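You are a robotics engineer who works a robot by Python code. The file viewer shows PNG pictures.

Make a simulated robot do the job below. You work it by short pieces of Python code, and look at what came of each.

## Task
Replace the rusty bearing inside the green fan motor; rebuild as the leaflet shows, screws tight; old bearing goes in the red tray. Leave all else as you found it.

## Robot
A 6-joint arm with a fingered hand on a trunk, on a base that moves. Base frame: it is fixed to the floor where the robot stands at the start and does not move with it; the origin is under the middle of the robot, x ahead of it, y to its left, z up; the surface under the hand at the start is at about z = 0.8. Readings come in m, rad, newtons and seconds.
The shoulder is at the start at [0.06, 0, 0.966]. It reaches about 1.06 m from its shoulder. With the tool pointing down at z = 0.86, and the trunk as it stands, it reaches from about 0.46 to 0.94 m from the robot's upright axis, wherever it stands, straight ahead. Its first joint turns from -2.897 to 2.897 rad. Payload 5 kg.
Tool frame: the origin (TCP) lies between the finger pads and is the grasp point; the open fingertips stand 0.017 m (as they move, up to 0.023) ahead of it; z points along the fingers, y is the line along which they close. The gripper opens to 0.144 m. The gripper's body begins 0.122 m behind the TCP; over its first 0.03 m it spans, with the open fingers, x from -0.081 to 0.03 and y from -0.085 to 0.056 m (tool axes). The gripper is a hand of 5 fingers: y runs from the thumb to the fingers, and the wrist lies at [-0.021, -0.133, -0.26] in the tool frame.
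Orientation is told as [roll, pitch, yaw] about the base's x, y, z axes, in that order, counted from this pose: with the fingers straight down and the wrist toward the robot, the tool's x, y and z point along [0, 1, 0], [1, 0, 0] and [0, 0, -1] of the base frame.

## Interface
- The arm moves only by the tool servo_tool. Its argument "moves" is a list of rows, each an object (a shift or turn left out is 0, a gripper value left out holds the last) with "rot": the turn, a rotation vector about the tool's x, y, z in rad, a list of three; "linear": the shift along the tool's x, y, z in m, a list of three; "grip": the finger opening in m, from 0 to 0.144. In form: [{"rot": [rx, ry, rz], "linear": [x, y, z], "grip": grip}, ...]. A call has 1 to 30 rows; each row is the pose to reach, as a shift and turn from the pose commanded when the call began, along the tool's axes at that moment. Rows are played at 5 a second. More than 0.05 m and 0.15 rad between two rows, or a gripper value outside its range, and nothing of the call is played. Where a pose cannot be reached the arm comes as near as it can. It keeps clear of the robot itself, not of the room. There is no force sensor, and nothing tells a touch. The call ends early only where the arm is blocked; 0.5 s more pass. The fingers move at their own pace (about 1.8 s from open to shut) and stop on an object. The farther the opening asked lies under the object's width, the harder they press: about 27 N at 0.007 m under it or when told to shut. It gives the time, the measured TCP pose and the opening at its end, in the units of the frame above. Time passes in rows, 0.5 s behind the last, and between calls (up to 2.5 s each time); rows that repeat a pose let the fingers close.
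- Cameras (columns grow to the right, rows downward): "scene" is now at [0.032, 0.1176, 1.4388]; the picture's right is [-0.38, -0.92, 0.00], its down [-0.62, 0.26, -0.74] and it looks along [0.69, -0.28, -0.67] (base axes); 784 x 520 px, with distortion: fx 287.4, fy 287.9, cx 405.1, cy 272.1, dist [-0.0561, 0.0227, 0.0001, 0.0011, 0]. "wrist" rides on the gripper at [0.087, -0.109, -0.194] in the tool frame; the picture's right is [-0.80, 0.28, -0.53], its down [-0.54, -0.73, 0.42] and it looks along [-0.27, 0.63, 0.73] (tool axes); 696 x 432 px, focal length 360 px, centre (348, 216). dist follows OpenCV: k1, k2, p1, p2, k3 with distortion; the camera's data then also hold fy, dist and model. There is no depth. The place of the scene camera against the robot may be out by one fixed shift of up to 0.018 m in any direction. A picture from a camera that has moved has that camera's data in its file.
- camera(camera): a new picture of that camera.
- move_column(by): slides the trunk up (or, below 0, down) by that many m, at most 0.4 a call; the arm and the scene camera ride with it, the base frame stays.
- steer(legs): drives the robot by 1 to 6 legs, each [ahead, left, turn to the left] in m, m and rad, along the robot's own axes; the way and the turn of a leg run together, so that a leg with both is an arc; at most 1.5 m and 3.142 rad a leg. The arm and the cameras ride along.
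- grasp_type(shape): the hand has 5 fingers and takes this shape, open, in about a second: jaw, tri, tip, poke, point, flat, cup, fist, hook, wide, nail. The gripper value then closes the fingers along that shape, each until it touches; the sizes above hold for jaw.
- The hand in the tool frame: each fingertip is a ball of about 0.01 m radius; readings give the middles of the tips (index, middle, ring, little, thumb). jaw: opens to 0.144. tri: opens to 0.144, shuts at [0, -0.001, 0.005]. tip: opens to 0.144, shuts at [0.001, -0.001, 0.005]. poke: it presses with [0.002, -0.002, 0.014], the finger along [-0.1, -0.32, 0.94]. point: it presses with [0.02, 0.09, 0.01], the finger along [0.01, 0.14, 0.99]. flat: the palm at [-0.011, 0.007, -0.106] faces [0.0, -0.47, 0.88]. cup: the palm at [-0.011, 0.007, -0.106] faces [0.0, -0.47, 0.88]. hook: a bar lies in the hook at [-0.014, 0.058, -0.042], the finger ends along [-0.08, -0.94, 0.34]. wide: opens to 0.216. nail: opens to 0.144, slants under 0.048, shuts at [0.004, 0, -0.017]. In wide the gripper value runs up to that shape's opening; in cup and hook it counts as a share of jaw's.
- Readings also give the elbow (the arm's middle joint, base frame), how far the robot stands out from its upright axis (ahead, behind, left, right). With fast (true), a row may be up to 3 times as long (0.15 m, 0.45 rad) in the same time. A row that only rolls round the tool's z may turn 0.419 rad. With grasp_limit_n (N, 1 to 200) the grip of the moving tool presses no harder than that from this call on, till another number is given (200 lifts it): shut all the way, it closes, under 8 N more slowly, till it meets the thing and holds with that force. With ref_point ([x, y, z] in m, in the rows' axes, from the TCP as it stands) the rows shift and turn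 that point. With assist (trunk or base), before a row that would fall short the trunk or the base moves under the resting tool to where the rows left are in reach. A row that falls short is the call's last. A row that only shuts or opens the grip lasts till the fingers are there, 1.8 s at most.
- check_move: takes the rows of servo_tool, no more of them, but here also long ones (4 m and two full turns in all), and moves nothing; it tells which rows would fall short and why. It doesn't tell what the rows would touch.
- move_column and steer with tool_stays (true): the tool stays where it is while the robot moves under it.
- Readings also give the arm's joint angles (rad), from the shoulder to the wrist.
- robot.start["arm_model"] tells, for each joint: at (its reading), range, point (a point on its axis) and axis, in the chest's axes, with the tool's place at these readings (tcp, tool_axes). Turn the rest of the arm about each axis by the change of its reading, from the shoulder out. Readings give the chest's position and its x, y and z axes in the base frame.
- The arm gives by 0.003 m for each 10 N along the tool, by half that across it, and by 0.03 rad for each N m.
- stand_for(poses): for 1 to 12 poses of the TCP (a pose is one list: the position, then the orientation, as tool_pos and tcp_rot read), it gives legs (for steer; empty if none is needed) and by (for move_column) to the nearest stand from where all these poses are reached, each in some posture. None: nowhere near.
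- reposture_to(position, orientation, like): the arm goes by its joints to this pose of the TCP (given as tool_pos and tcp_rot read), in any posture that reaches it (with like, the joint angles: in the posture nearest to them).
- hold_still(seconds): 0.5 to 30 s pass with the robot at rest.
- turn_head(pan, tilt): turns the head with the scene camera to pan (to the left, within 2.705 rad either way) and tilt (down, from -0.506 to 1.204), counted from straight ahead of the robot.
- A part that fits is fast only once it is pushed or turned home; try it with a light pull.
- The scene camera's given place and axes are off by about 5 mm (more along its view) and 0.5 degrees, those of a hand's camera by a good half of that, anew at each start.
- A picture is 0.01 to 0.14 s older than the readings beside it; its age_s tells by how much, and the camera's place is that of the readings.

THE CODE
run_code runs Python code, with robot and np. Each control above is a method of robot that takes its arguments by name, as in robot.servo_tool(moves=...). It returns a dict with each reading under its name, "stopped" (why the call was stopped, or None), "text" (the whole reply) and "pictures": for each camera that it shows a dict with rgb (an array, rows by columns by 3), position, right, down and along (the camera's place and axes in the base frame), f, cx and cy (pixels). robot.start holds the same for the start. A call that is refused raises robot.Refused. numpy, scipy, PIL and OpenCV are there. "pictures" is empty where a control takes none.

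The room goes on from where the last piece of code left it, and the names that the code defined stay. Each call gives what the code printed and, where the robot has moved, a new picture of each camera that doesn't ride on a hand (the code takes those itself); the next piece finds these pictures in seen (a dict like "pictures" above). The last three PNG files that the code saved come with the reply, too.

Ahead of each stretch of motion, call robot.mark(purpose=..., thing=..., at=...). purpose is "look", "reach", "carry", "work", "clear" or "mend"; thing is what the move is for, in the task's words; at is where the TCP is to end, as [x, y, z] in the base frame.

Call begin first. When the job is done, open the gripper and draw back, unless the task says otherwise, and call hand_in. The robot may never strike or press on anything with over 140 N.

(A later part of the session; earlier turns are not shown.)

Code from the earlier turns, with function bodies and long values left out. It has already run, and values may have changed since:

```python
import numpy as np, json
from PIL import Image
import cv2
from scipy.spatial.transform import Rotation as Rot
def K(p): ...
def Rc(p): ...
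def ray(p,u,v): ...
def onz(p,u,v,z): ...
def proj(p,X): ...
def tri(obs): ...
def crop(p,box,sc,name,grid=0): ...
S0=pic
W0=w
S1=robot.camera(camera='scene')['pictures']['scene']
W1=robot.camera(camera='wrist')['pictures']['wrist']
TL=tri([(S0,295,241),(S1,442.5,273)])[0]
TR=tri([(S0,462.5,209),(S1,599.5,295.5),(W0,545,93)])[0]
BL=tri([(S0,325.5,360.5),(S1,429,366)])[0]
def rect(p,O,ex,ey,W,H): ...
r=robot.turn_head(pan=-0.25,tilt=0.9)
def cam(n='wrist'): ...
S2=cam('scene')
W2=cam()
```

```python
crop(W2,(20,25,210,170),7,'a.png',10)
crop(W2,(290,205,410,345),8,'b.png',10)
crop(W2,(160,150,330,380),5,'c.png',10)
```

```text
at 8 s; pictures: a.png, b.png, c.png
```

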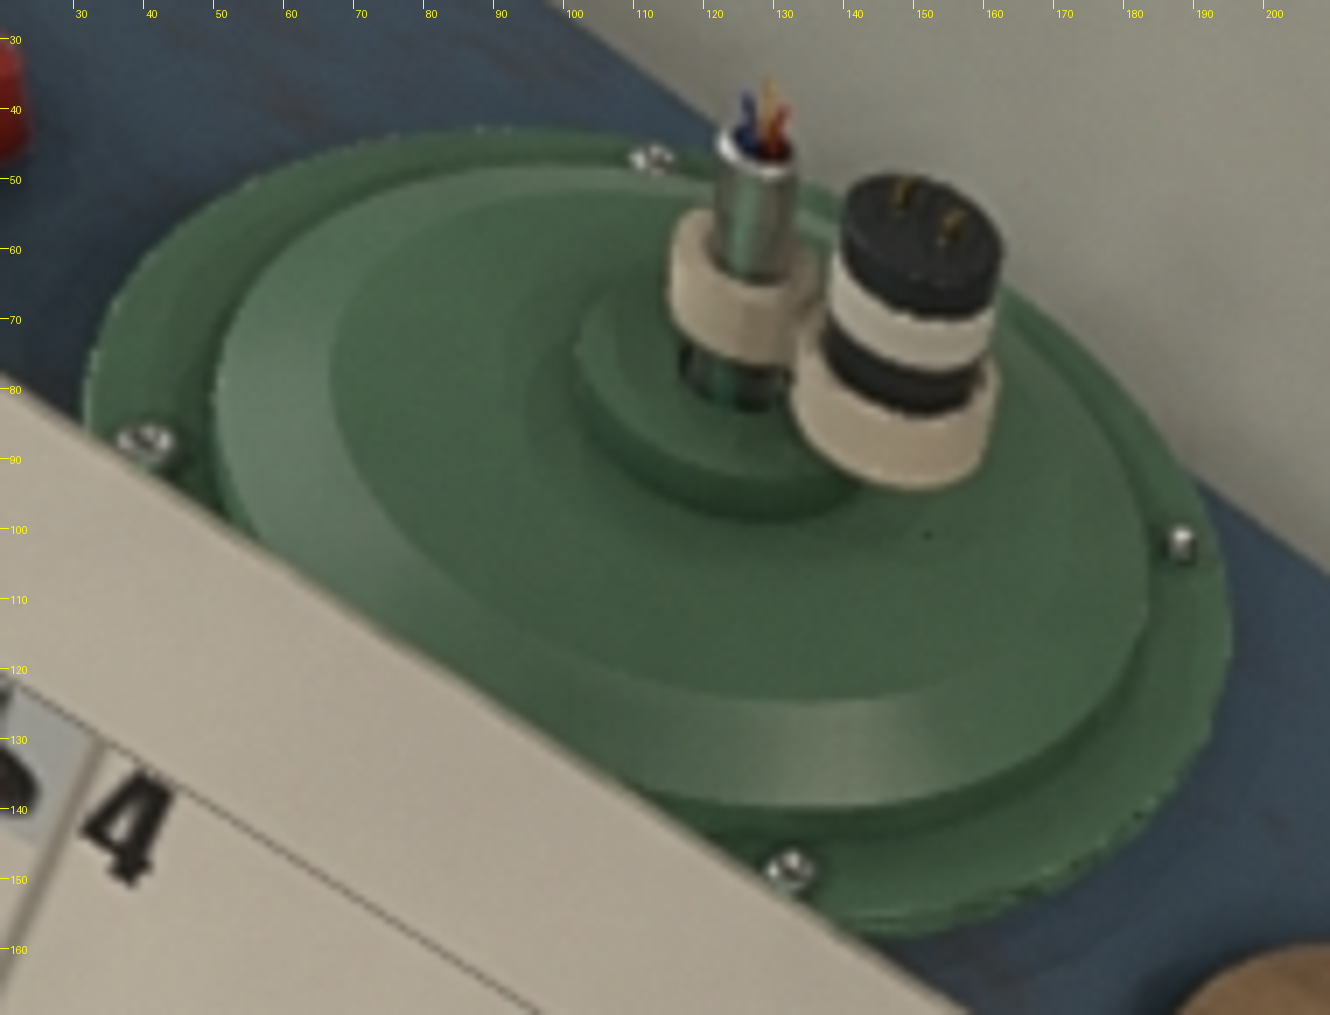

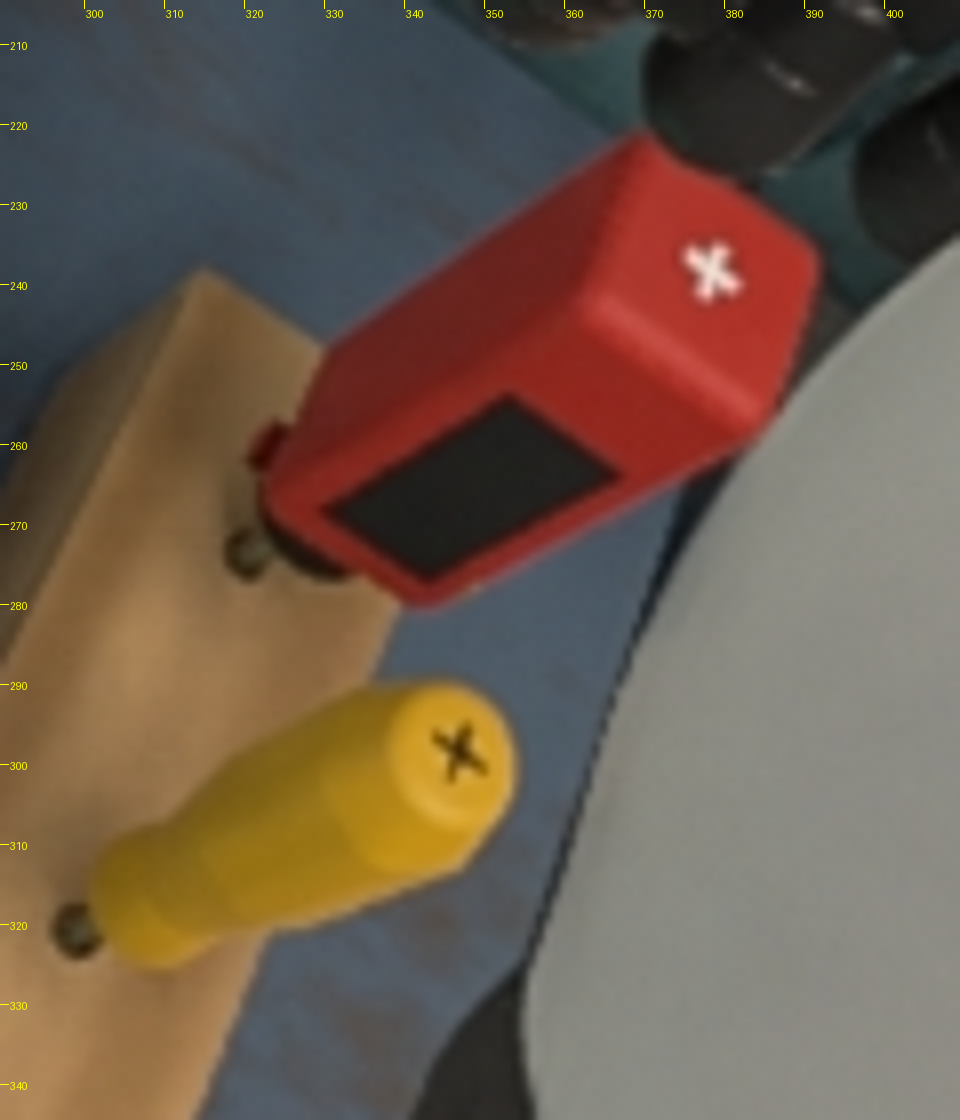

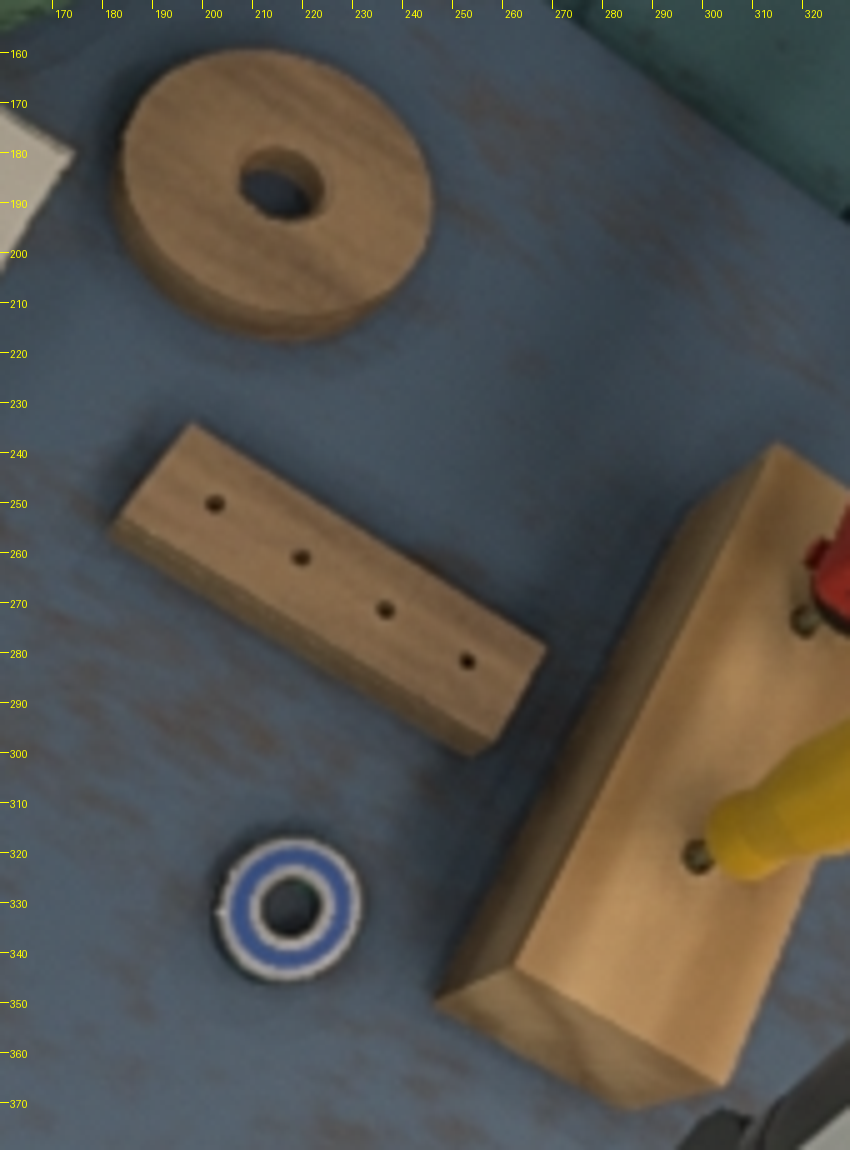

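```python
T={}
T['shaft']=tri([(W2,127.5,46),(W1,289,93.5),(S2,364,251.5)])
T['cap']=tri([(W2,151.5,55.5),(W1,306.5,101.5),(S2,374,247)])
T['sFL']=tri([(W2,112.5,47),(W1,254,88),(S2,345.5,259)])
T['sFR']=tri([(W2,188.3,101.7),(W1,310,132)])
T['red']=tri([(W2,378.5,238.3),(S2,498,232.7),(S0,503.8,190)])
T['yel']=tri([(W2,346.8,298.5),(S2,507.5,260),(S0,517.8,211)])
T['redhole']=tri([(W2,320.3,273.6),(S2,486.3,265.3),(S1,631.5,315)])
T['yelhole']=tri([(W2,299,320.6),(S2,496,285),(S1,641,337)])
T['bear']=tri([(W2,217.7,331),(S2,473,312.7),(S1,606.5,357)])
T['h3']=tri([(W2,236.7,271.4),(S2,458.3,290.7),(S1,593.7,331),(W1,360,272)])
T['h4']=tri([(W2,253,281.7),(S2,466.3,289.3),(S1,603,332.7)])
for k,v in T.items(): print(k,v)
for z in (.82,.83,.84,.85):
    P=np.array([onz(W2,u,v,z) for u,v in [(112.5,47),(188.3,101.7),(132.4,148.7),(40.4,87.3)]]); print(z,P[:,:2].round(4).tolist(),P.mean(0))
print('ring',onz(W2,215.8,186,.82),'leaf base',onz(W2,159,251,.803),onz(W2,50,380,.803))
AM=robot.start['arm_model']
JI=[0,1,3,4,5,6]
def fk(q,chest):
    R=np.eye(3);t=np.zeros(3);pts=[]
    for i in range(7):
        p0=np.array(AM['point'][i]);pts.append(R@p0+t)
        a=np.array(AM['axis'][i])
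        if np.linalg.norm(a)<.5: continue
        Ri=Rot.from_rotvec(a/np.linalg.norm(a)*(q[i]-AM['at'][i])).as_matrix()
        t=R@(p0-Ri@p0)+t;R=R@Ri
    return R@np.array(AM['tcp'])+t+chest, R@np.array(AM['tool_axes']).T, np.array(pts)+chest
print(fk(r['joint angles'],np.array(r['chest position'])))
print(r.keys())
```

```text
shaft (array([ 0.7988, -0.0939,  0.942 ]), [[-1.0, 0.1], [-1.1, 1.2], [0.1, -1.2]])
cap (array([ 0.7986, -0.1264,  0.9531]), [[-1.0, 0.6], [0.1, 1.0], [-0.3, -0.8]])
sFL (array([ 0.8741, -0.0265,  0.8389]), [[-0.3, 0.1], [-1.2, 0.4], [0.3, -0.8]])
sFR (array([ 0.8657, -0.1658,  0.8434]), [[-0.0, 0.0], [0.0, -0.0]])
red (array([ 0.6928, -0.4948,  1.0267]), [[-0.3, 2.2], [-0.1, -0.4], [-0.5, -0.3]])
yel (array([ 0.6123, -0.495 ,  0.9934]), [[-0.2, 3.7], [-0.4, -1.0], [-0.6, 0.0]])
redhole (array([ 0.6963, -0.4961,  0.8666]), [[-0.2, 2.7], [-0.1, -0.0], [-0.7, -1.1]])
yelhole (array([ 0.6124, -0.4942,  0.8635]), [[0.2, 3.1], [-0.0, -0.1], [-1.1, -1.1]])
bear (array([ 0.5662, -0.4064,  0.7975]), [[0.0, 3.1], [0.0, 0.0], [-1.0, -1.2]])
h3 (array([ 0.653 , -0.3843,  0.8157]), [[-0.1, 2.2], [0.0, -0.5], [-0.4, -1.8], [-1.7, 1.8]])
h4 (array([ 0.6523, -0.4153,  0.8108]), [[-0.4, 2.9], [0.3, 0.0], [-1.0, -1.4]])
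0.82 [[0.8915, -0.0158], [0.8863, -0.1586], [0.7431, -0.1527], [0.7495, -0.0104]] [ 0.8176 -0.0844  0.82  ]
0.83 [[0.8826, -0.0215], [0.8775, -0.1617], [0.737, -0.1559], [0.7433, -0.0162]] [ 0.8101 -0.0888  0.83  ]
0.84 [[0.8738, -0.0273], [0.8688, -0.1648], [0.7309, -0.1591], [0.7371, -0.022]] [ 0.8026 -0.0933  0.84  ]
0.85 [[0.8649, -0.033], [0.86, -0.1678], [0.7248, -0.1623], [0.7309, -0.0278]] [ 0.7951 -0.0977  0.85  ]
ring [ 0.7664 -0.282   0.82  ] leaf base [ 0.6301 -0.2725  0.803 ] [ 0.441 -0.265  0.803]
(array([ 0.5277, -0.4084,  1.1652]), array([[-0.0015,  1.    ,  0.0004],
       [ 1.    ,  0.0015, -0.001 ],
       [-0.001 ,  0.0004, -1.    ]]), array([[ 0.1831, -0.2001,  1.0017],
       [ 0.1831, -0.2001,  1.1733],
       [ 0.1574, -0.1722,  1.2725],
       [ 0.1223, -0.1341,  1.5178],
       [ 0.2151, -0.2349,  1.5135],
       [ 0.3943, -0.4297,  1.4254],
       [ 0.4365, -0.4297,  1.3695]]))
dict_keys(['stopped', 'text', 't', 'tool_pos', 'tcp_rot', 'gripper_width', 'shape', 'fingertips', 'joint angles', 'elbow', 'trunk travel left (down, up)', 'robot x, y, heading', 'stands out', 'chest position', 'chest axes', 'head pan, tilt', 'pictures'])
at 8 s; pictures: none, as the robot has not moved
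```

```python
from PIL import ImageDraw
def ortho(p,z,x0,x1,y0,y1,res,name=None,step=0.05):
    H=int((x1-x0)/res);Wd=int((y1-y0)/res)
    xs=x1-(np.arange(H)+.5)*res;ys=y1-(np.arange(Wd)+.5)*res
    Y,X=np.meshgrid(ys,xs);P=np.stack([X,Y,np.full_like(X,z)],-1).reshape(-1,3)
    c=(P-np.array(p['position']))@Rc(p);x=c[:,0]/c[:,2];y=c[:,1]/c[:,2]
    d=p.get('dist',np.zeros(5));r2=x*x+y*y;k=1+d[0]*r2+d[1]*r2*r2
    xd=x*k+2*d[2]*x*y+d[3]*(r2+2*x*x);yd=y*k+d[2]*(r2+2*y*y)+2*d[3]*x*y
    u=(xd*p['f']+p['cx']).reshape(H,Wd).astype(np.float32);v=(yd*p.get('fy',p['f'])+p['cy']).reshape(H,Wd).astype(np.float32)
    im=Image.fromarray(cv2.remap(p['rgb'],u,v,cv2.INTER_CUBIC));dr=ImageDraw.Draw(im)
    if step:
      for xx in np.arange(np.ceil(x0/step)*step,x1,step):
        dr.text((2,(x1-xx)/res-5),'%.3f'%xx,fill=(255,255,0))
        for yy in np.arange(np.ceil(y0/step)*step,y1,step):
            a,b=(y1-yy)/res,(x1-xx)/res;dr.ellipse([a-1,b-1,a+1,b+1],fill=(255,255,0))
      for yy in np.arange(np.ceil(y0/step)*step,y1,step): dr.text(((y1-yy)/res-14,2),'%.3f'%yy,fill=(255,255,0))
    if name: im.save(name)
    return im
ortho(S2,.79,.3,1.02,-.75,.4,.0008,'a.png');ortho(W2,.79,.3,1.02,-.75,.4,.0008,'b.png');ortho(S1,.79,.3,1.02,-.75,.4,.0008,'c.png')
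```

```text
at 8 s; pictures: a.png, b.png, c.png
```

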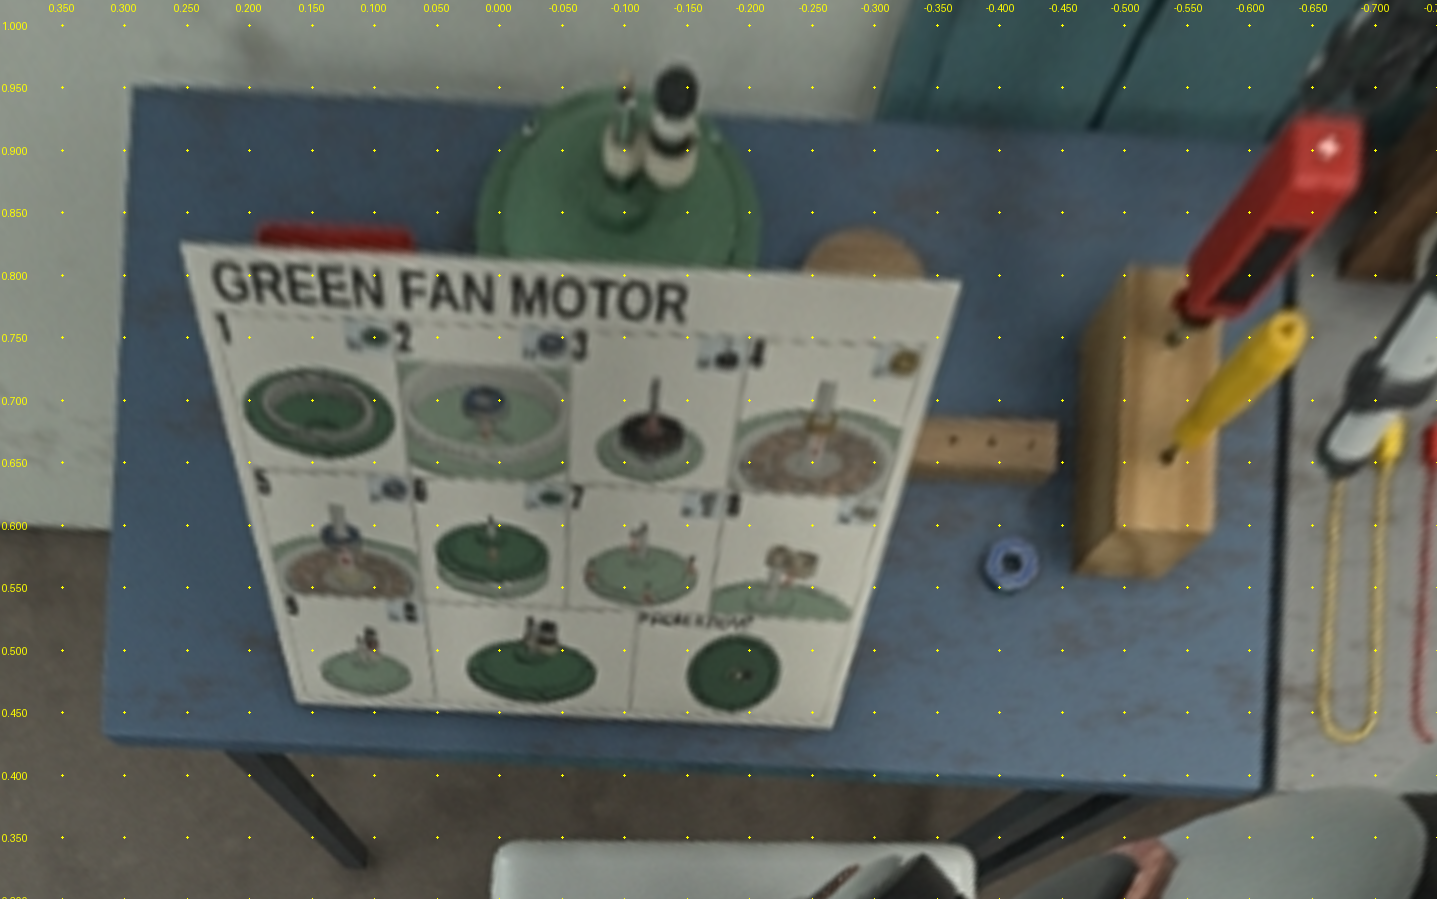

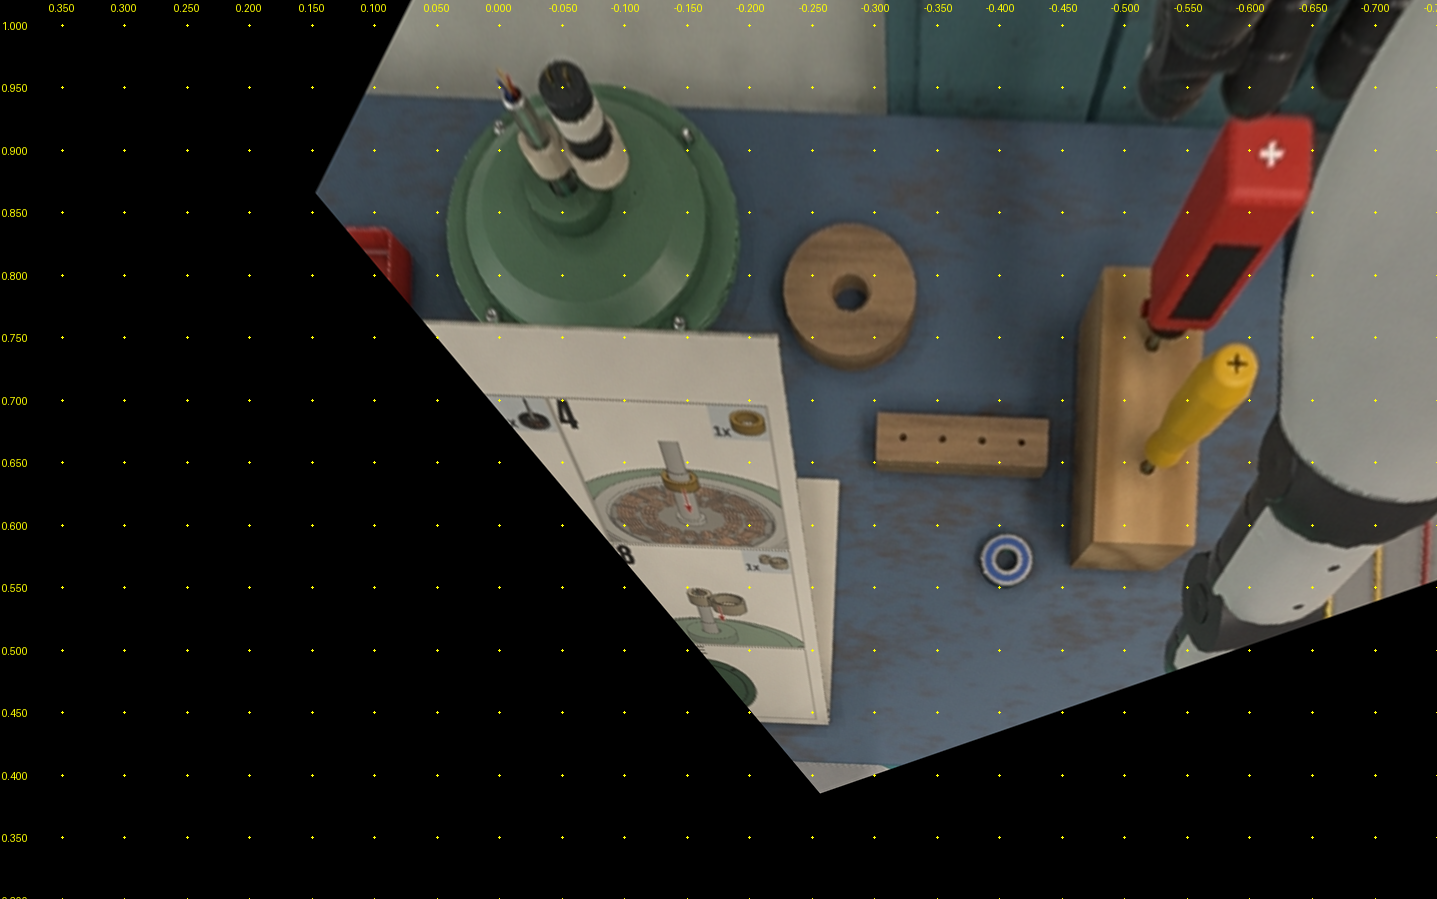

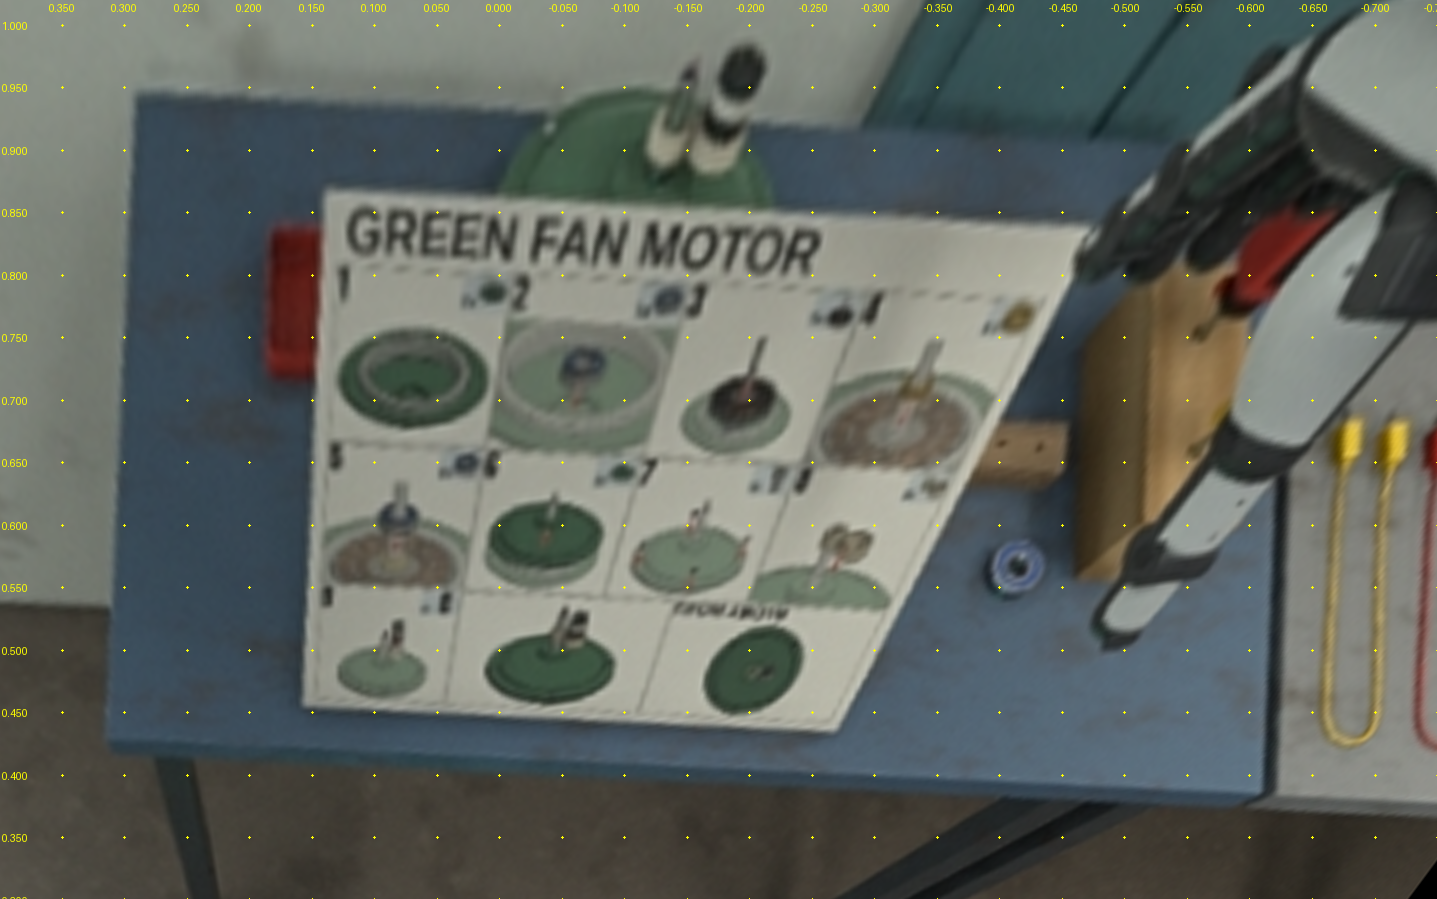

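```python
from scipy.spatial.transform import Slerp
R0=np.array([[0,1,0],[1,0,0],[0,0,-1.]])
def RY(yaw,pitch=0,roll=0): return Rot.from_euler('xyz',[roll,pitch,yaw]).as_matrix()@R0
def eul(R): return Rot.from_matrix(R@R0.T).as_euler('xyz')
class St: pass
C=St(); C.p=np.array([0.5263,-0.4087,1.1635]); C.R=RY(-0.001); C.g=0.144; C.last=r; C.log=[]
def meas(r=None):
    r=r or C.last; e=r['tcp_rot']; return np.array(r['tool_pos']),RY(e[2],e[1],e[0])
def path(wps,v=0.04,w=0.12,blend=0.03,ease=True):
    """wps: list of (p,R,grip); smooth rows through them"""
    P=[C.p]+[np.array(a[0],float) for a in wps];Rs=[C.R]+[a[1] for a in wps]
    G=[C.g]
    for a in wps: G.append(a[2] if len(a)>2 and a[2] is not None else G[-1])
    L=[max(np.linalg.norm(P[i+1]-P[i])/v,Rot.from_matrix(Rs[i].T@Rs[i+1]).magnitude()/w,1e-3) for i in range(len(P)-1)]
    s=np.r_[0,np.cumsum(L)];N=max(int(s[-1]*20),20);ss=np.linspace(0,s[-1],N+1)
    PP=np.stack([np.interp(ss,s,[p[k] for p in P]) for k in range(3)],1)
    Q=Slerp(s,Rot.from_matrix(Rs))(np.clip(ss,0,s[-1]))
    h=int(blend/v/(s[-1]/N)) if len(P)>2 else 0
    if h>0:
        PP=np.array([PP[i-min(h,i,N-i):i+min(h,i,N-i)+1].mean(0) for i in range(N+1)])
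    n=int(np.ceil(s[-1]-1e-6))+(1 if ease and s[-1]>1.5 else 0);n=max(n,1)
    if ease and s[-1]>1.5:
        wt=np.ones(n);wt[0]=.5;wt[-1]=.5;t=np.cumsum(wt)/wt.sum()*s[-1]
    else: t=np.arange(1,n+1)/n*s[-1]
    t=np.clip(t,0,s[-1]);sl=Slerp(s,Rot.from_matrix(Rs))
    out=[]
    for x in t:
        k=min(np.searchsorted(s,x-1e-9),len(s)-1)
        out.append((np.array([np.interp(x,ss,PP[:,j]) for j in range(3)]),sl([x])[0].as_matrix(),G[max(k,1)]))
    return out
def rows(ps):
    return [dict(linear=(C.R.T@(p-C.p)).tolist(),rot=Rot.from_matrix(C.R.T@R).as_rotvec().tolist(),grip=float(g)) for p,R,g in ps]
SH=np.array([0.182,-0.2,1.173])
def elbow(p,R):
    wv=p+R@np.array([-0.021,-0.133,-0.26]);d=wv-SH;D=np.linalg.norm(d)
    a=(0.356**2-0.412**2+D*D)/(2*D);h=np.sqrt(max(0.356**2-a*a,0));e=d/D;n=np.array([0,0,1.])-e*e[2];n/=np.linalg.norm(n)
    return wv,SH+a*e+h*n,D
LF=np.array([[x,y,z] for t in np.linspace(0,1,15) for u in np.linspace(0,1,30) for x,y,z in [((0.458+t*0.14)-0.019*u,0.158-0.426*u,0.79+t*0.28)]])
def clr(p,R,g=.144):
    wv,el,D=elbow(p,R)
    sp=[(el+(wv-el)*t,.055) for t in np.linspace(0,1,12)]
    for q,rad in [([-0.021,-0.09,-0.203],.045),([-0.015,-0.04,-0.14],.05),([0.087,-0.109,-0.194],.03),([0,-0.055,-0.1],.03),([0,-g/2-.012,-0.04],.018),([0,-g/2-.011,0.003],.012),([0,g/2+.011,0.005],.012),([-0.06,0.08,-0.027],.012),([-0.02,0.06,-0.08],.04)]: sp.append((p+R@np.array(q),rad))
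    return min(np.linalg.norm(LF-c,axis=1).min()-rad for c,rad in sp)
def play(ps,quiet=False,**kw):
    for i in range(0,len(ps),30):
        ch=ps[i:i+30]
        r=robot.servo_tool(moves=rows(ch),**kw);C.last=r
        C.p,C.R,C.g=ch[-1][0].copy(),ch[-1][1].copy(),ch[-1][2]
        mp,mR=meas(r);dp=mp-C.p;dr=Rot.from_matrix(mR@C.R.T).as_rotvec()
        C.log.append((r['t'],C.p.copy(),C.R.copy(),mp,mR,r['joint angles'],r['chest position']))
        if not quiet or r['stopped']: print('t',r['t'],'pos',mp,'rot',r['tcp_rot'],'w',r['gripper_width'],'err mm',(dp*1000).round(1),'mrad',(dr*1000).round(1),'STOP '+str(r['stopped']) if r['stopped'] else '')
        if r['stopped']: print(r['text']); raise RuntimeError('stopped')
    return r
def go(*wps,v=0.04,w=0.12,blend=0.03,minc=0.015,quiet=False,ease=True,**kw):
    ps=path(wps,v,w,blend,ease)
    c=min(clr(p,R,g) for p,R,g in ps)
    if c<minc: raise RuntimeError('leaflet clearance %.3f'%c)
    return play(ps,quiet,**kw)
def chk(*wps):
    ps=path(wps);ps=ps[::max(1,int(np.ceil(len(ps)/29)))]+[ps[-1]]
    print('clear',round(min(clr(p,R,g) for p,R,g in ps),3),robot.check_move(moves=rows(ps))['text'])
def grip(g,n=1,**kw): return play([(C.p,C.R,g)]*n,**kw)
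V={}
def shot(name,box=None,sc=2,f='a.png',grid=20):
    p=cam();p['cp']=C.p.copy();p['cR']=C.R.copy();p['mp'],p['mR']=meas();p['w']=C.last['gripper_width'];V[name]=p
    if f: crop(p,box or (0,0,696,432),sc,f,grid if box else 50)
    return p
robot.mark(purpose='reach',thing='capacitor',at=[0.799,-0.126,0.94])
r=robot.grasp_type(shape='tri');print(r['fingertips'],r['gripper_width']);C.last=r
chk(([0.72,-0.2,1.13],RY(-0.04),0.07),([0.799,-0.126,1.03],RY(-0.04)),([0.799,-0.126,0.94],RY(-0.04)))
r=go(([0.74,-0.18,1.12],RY(-0.04),0.07));print(r['fingertips'])
shot('m1');
```

```text
[[0.0127, 0.0805, 0.0051], [-0.013, 0.0812, 0.0062], [-0.0367, -0.0104, -0.0751], [-0.0519, -0.0131, -0.0812], [0.0003, -0.0838, 0.003]] 0.1423
clear 0.062 every row is in reach
fingertips at the last pose, as now bent (base frame): [[0.88, -0.118, 0.936], [0.88, -0.143, 0.935], [0.788, -0.162, 1.016], [0.784, -0.178, 1.022], [0.716, -0.123, 0.938]]
t 10.7 pos [ 0.7408 -0.1794  1.1193] rot [-0.003, 0.005, -0.039] w 0.0694 err mm [ 0.8  0.6 -0.7] mrad [-2.8  5.1  1. ] 
[[0.0114, 0.0429, 0.0054], [-0.013, 0.0455, 0.006], [-0.0358, -0.0101, -0.078], [-0.0521, -0.012, -0.0869], [-0.0001, -0.0455, 0.0045]]
at 11 s; pictures: scene, a.png
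```

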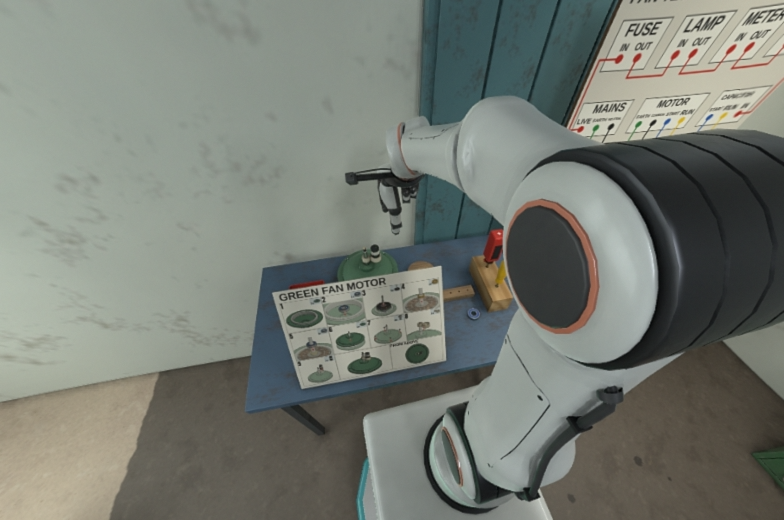

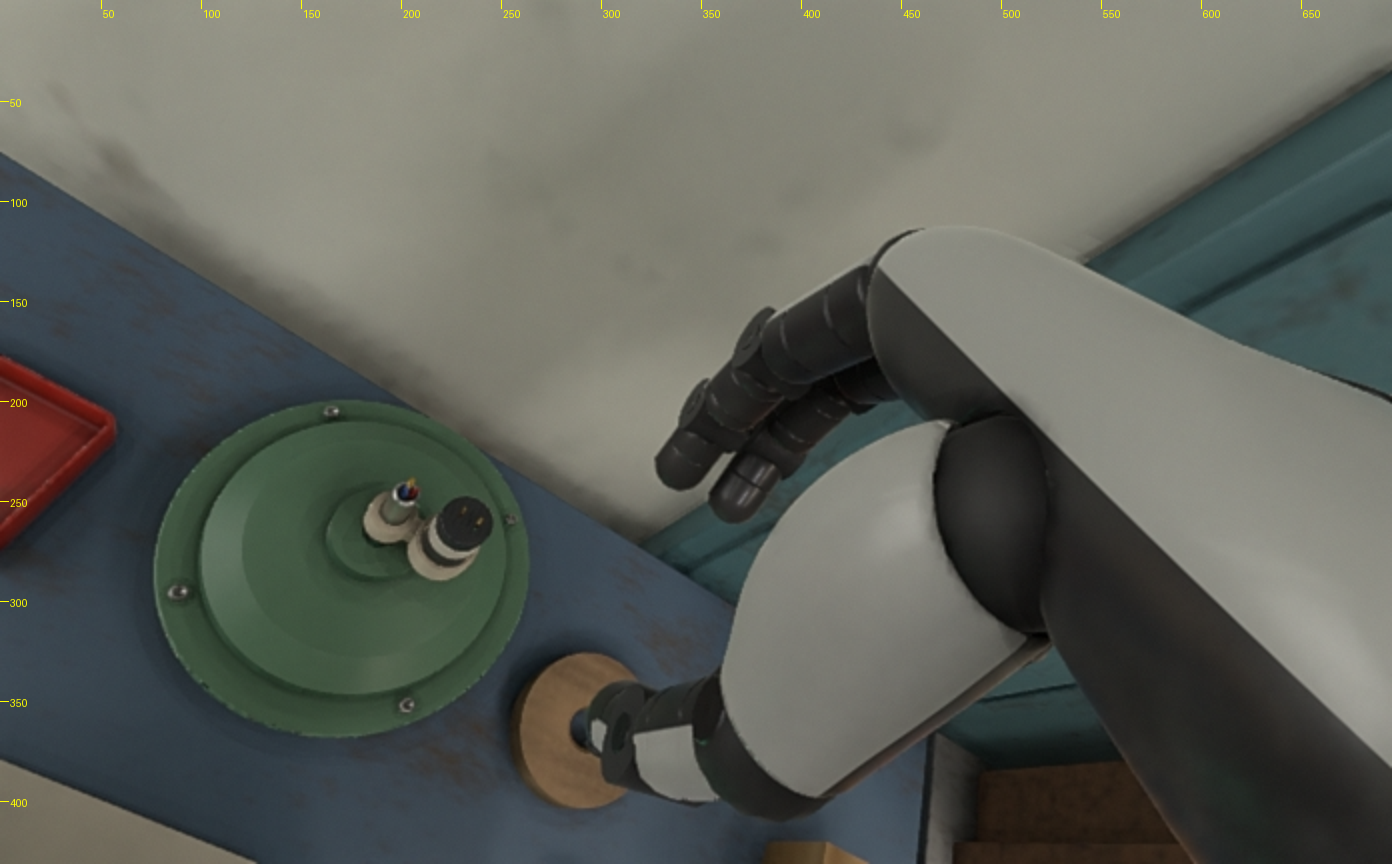

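```python
crop(V['m1'],(70,190,280,375),6,'a.png',10)
print(tri([(W2,151.5,55.5),(W1,306.5,101.5),(V['m1'],234,259)]))
r=go(([0.799,-0.126,1.02],RY(-0.04),0.06),([0.799,-0.126,0.995],RY(-0.04),0.06))
shot('m2',f='b.png');
```

```text
(array([ 0.8006, -0.1268,  0.9535]), [[0.2, -0.1], [0.9, 0.5], [-1.8, -0.4]])
t 12.9 pos [ 0.7994 -0.1262  0.9959] rot [-0.001, 0.0, -0.038] w 0.0593 err mm [ 0.4 -0.2  0.9] mrad [-1.  0.  2.]
at 13 s; pictures: scene, a.png, b.png
```

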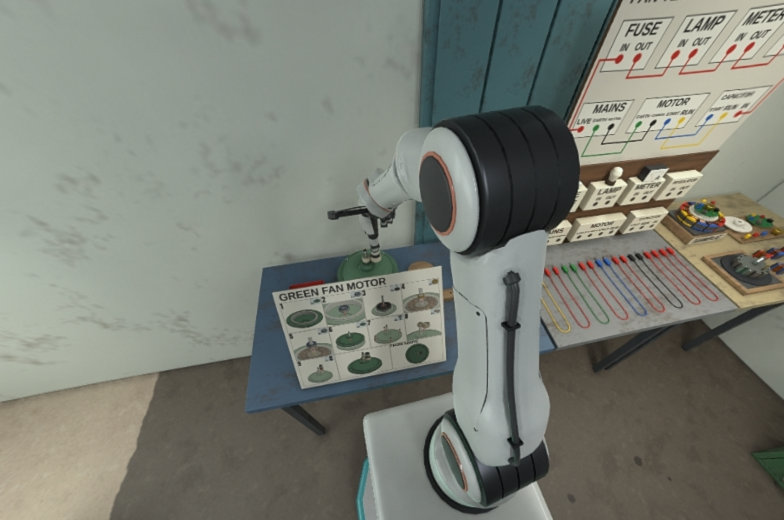

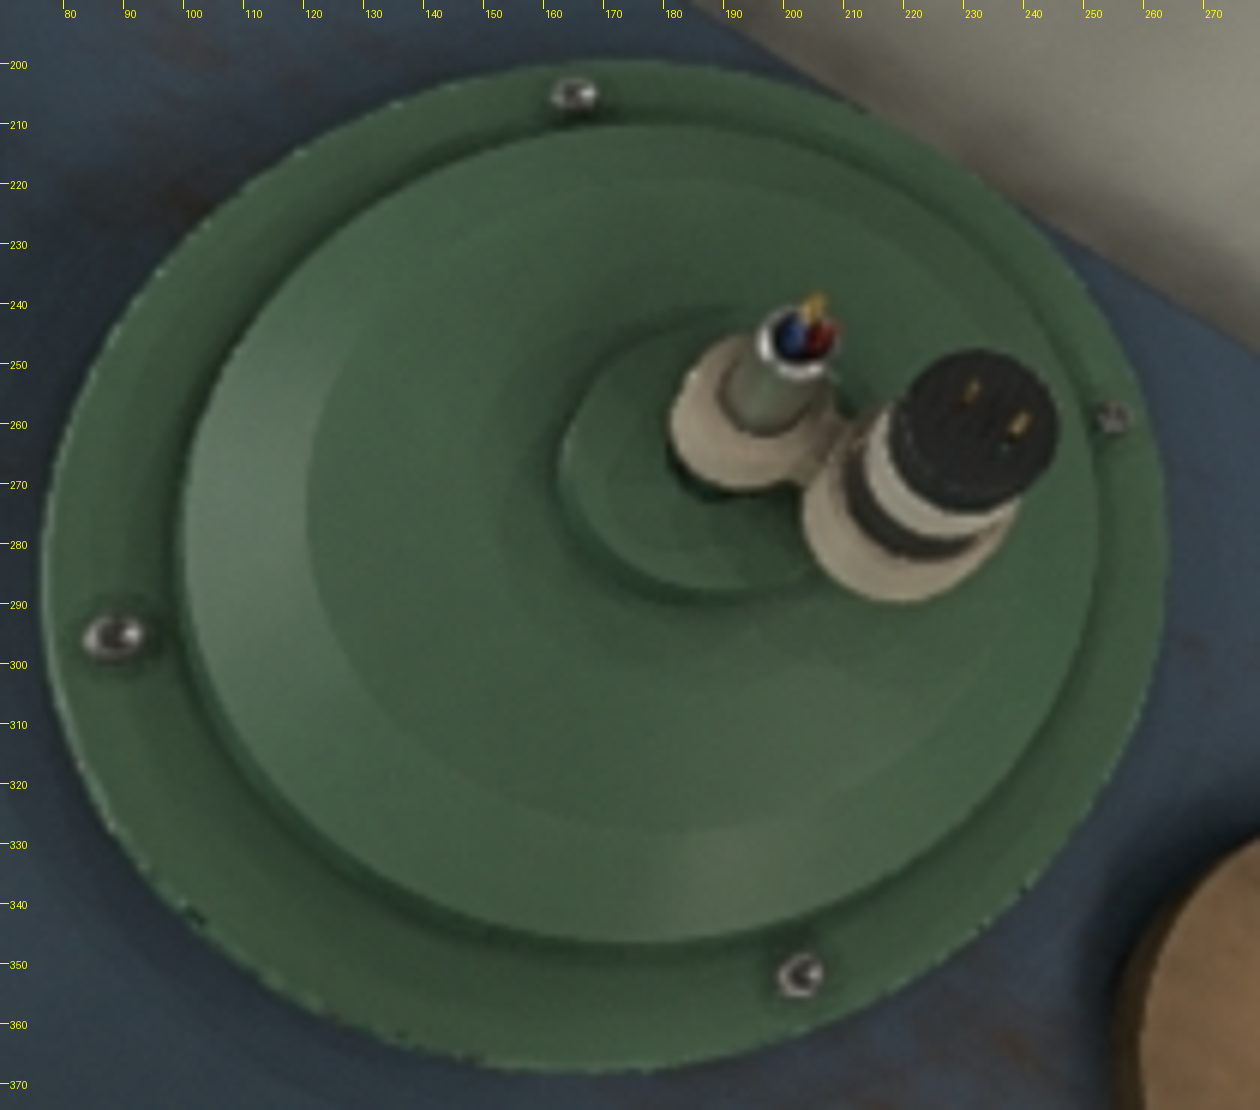

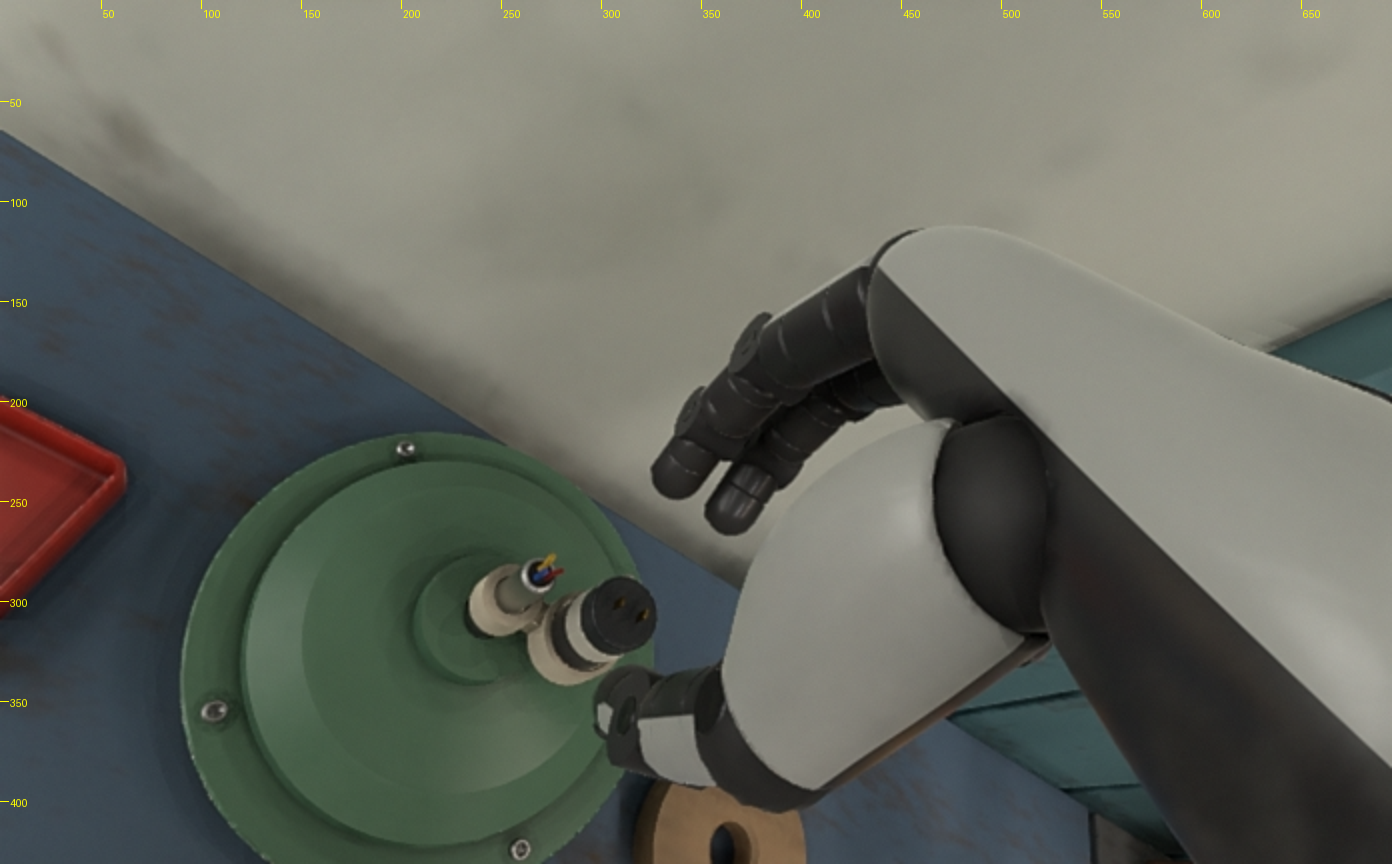

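```python
p=V['m2']
crop(p,(195,215,385,400),6,'a.png',10)
a=crop(p,(92,340,122,370),14,None,5);b=crop(p,(187,210,217,240),14,None,5);c=crop(p,(245,402,275,432),14,None,5)
def mont(ims,name,cols=None):
    cols=cols or len(ims);w=max(i.width for i in ims);h=max(i.height for i in ims)
    M=Image.new('RGB',(w*cols,h*int(np.ceil(len(ims)/cols))))
    for k,i in enumerate(ims): M.paste(i,((k%cols)*w,(k//cols)*h))
    M.save(name)
mont([a,b,c],'b.png')
for k,p in V.items():
    print(k,p['mR'].T@(p['position']-p['mp']),p['cR'].T@(p['position']-p['cp']));print(p['mR'].T@Rc(p))
p=V['m2'];print(r['fingertips']);print(proj(p,p['mp']+np.array(r['fingertips'])@p['mR'].T))
```

```text
m1 [ 0.0846 -0.1107 -0.1933] [ 0.0857 -0.109  -0.1929]
[[-0.7956 -0.5427 -0.2691]
 [ 0.2833 -0.726   0.6266]
 [-0.5355  0.4223  0.7314]]
m2 [ 0.0863 -0.1103 -0.1933] [ 0.0861 -0.11   -0.1941]
[[-0.7972 -0.5413 -0.2673]
 [ 0.2834 -0.7265  0.626 ]
 [-0.533   0.4234  0.7326]]
[[0.0113, 0.0398, 0.0059], [-0.013, 0.0397, 0.0065], [-0.0351, -0.0096, -0.0792], [-0.0513, -0.0123, -0.0883], [0.0002, -0.0408, 0.0037]]
[[342.6352 238.0384]
 [368.475  255.6814]
 [477.8074 298.269 ]
 [515.8042 314.3254]
 [319.4707 351.9621]]
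at 13 s; pictures: a.png, b.png
```

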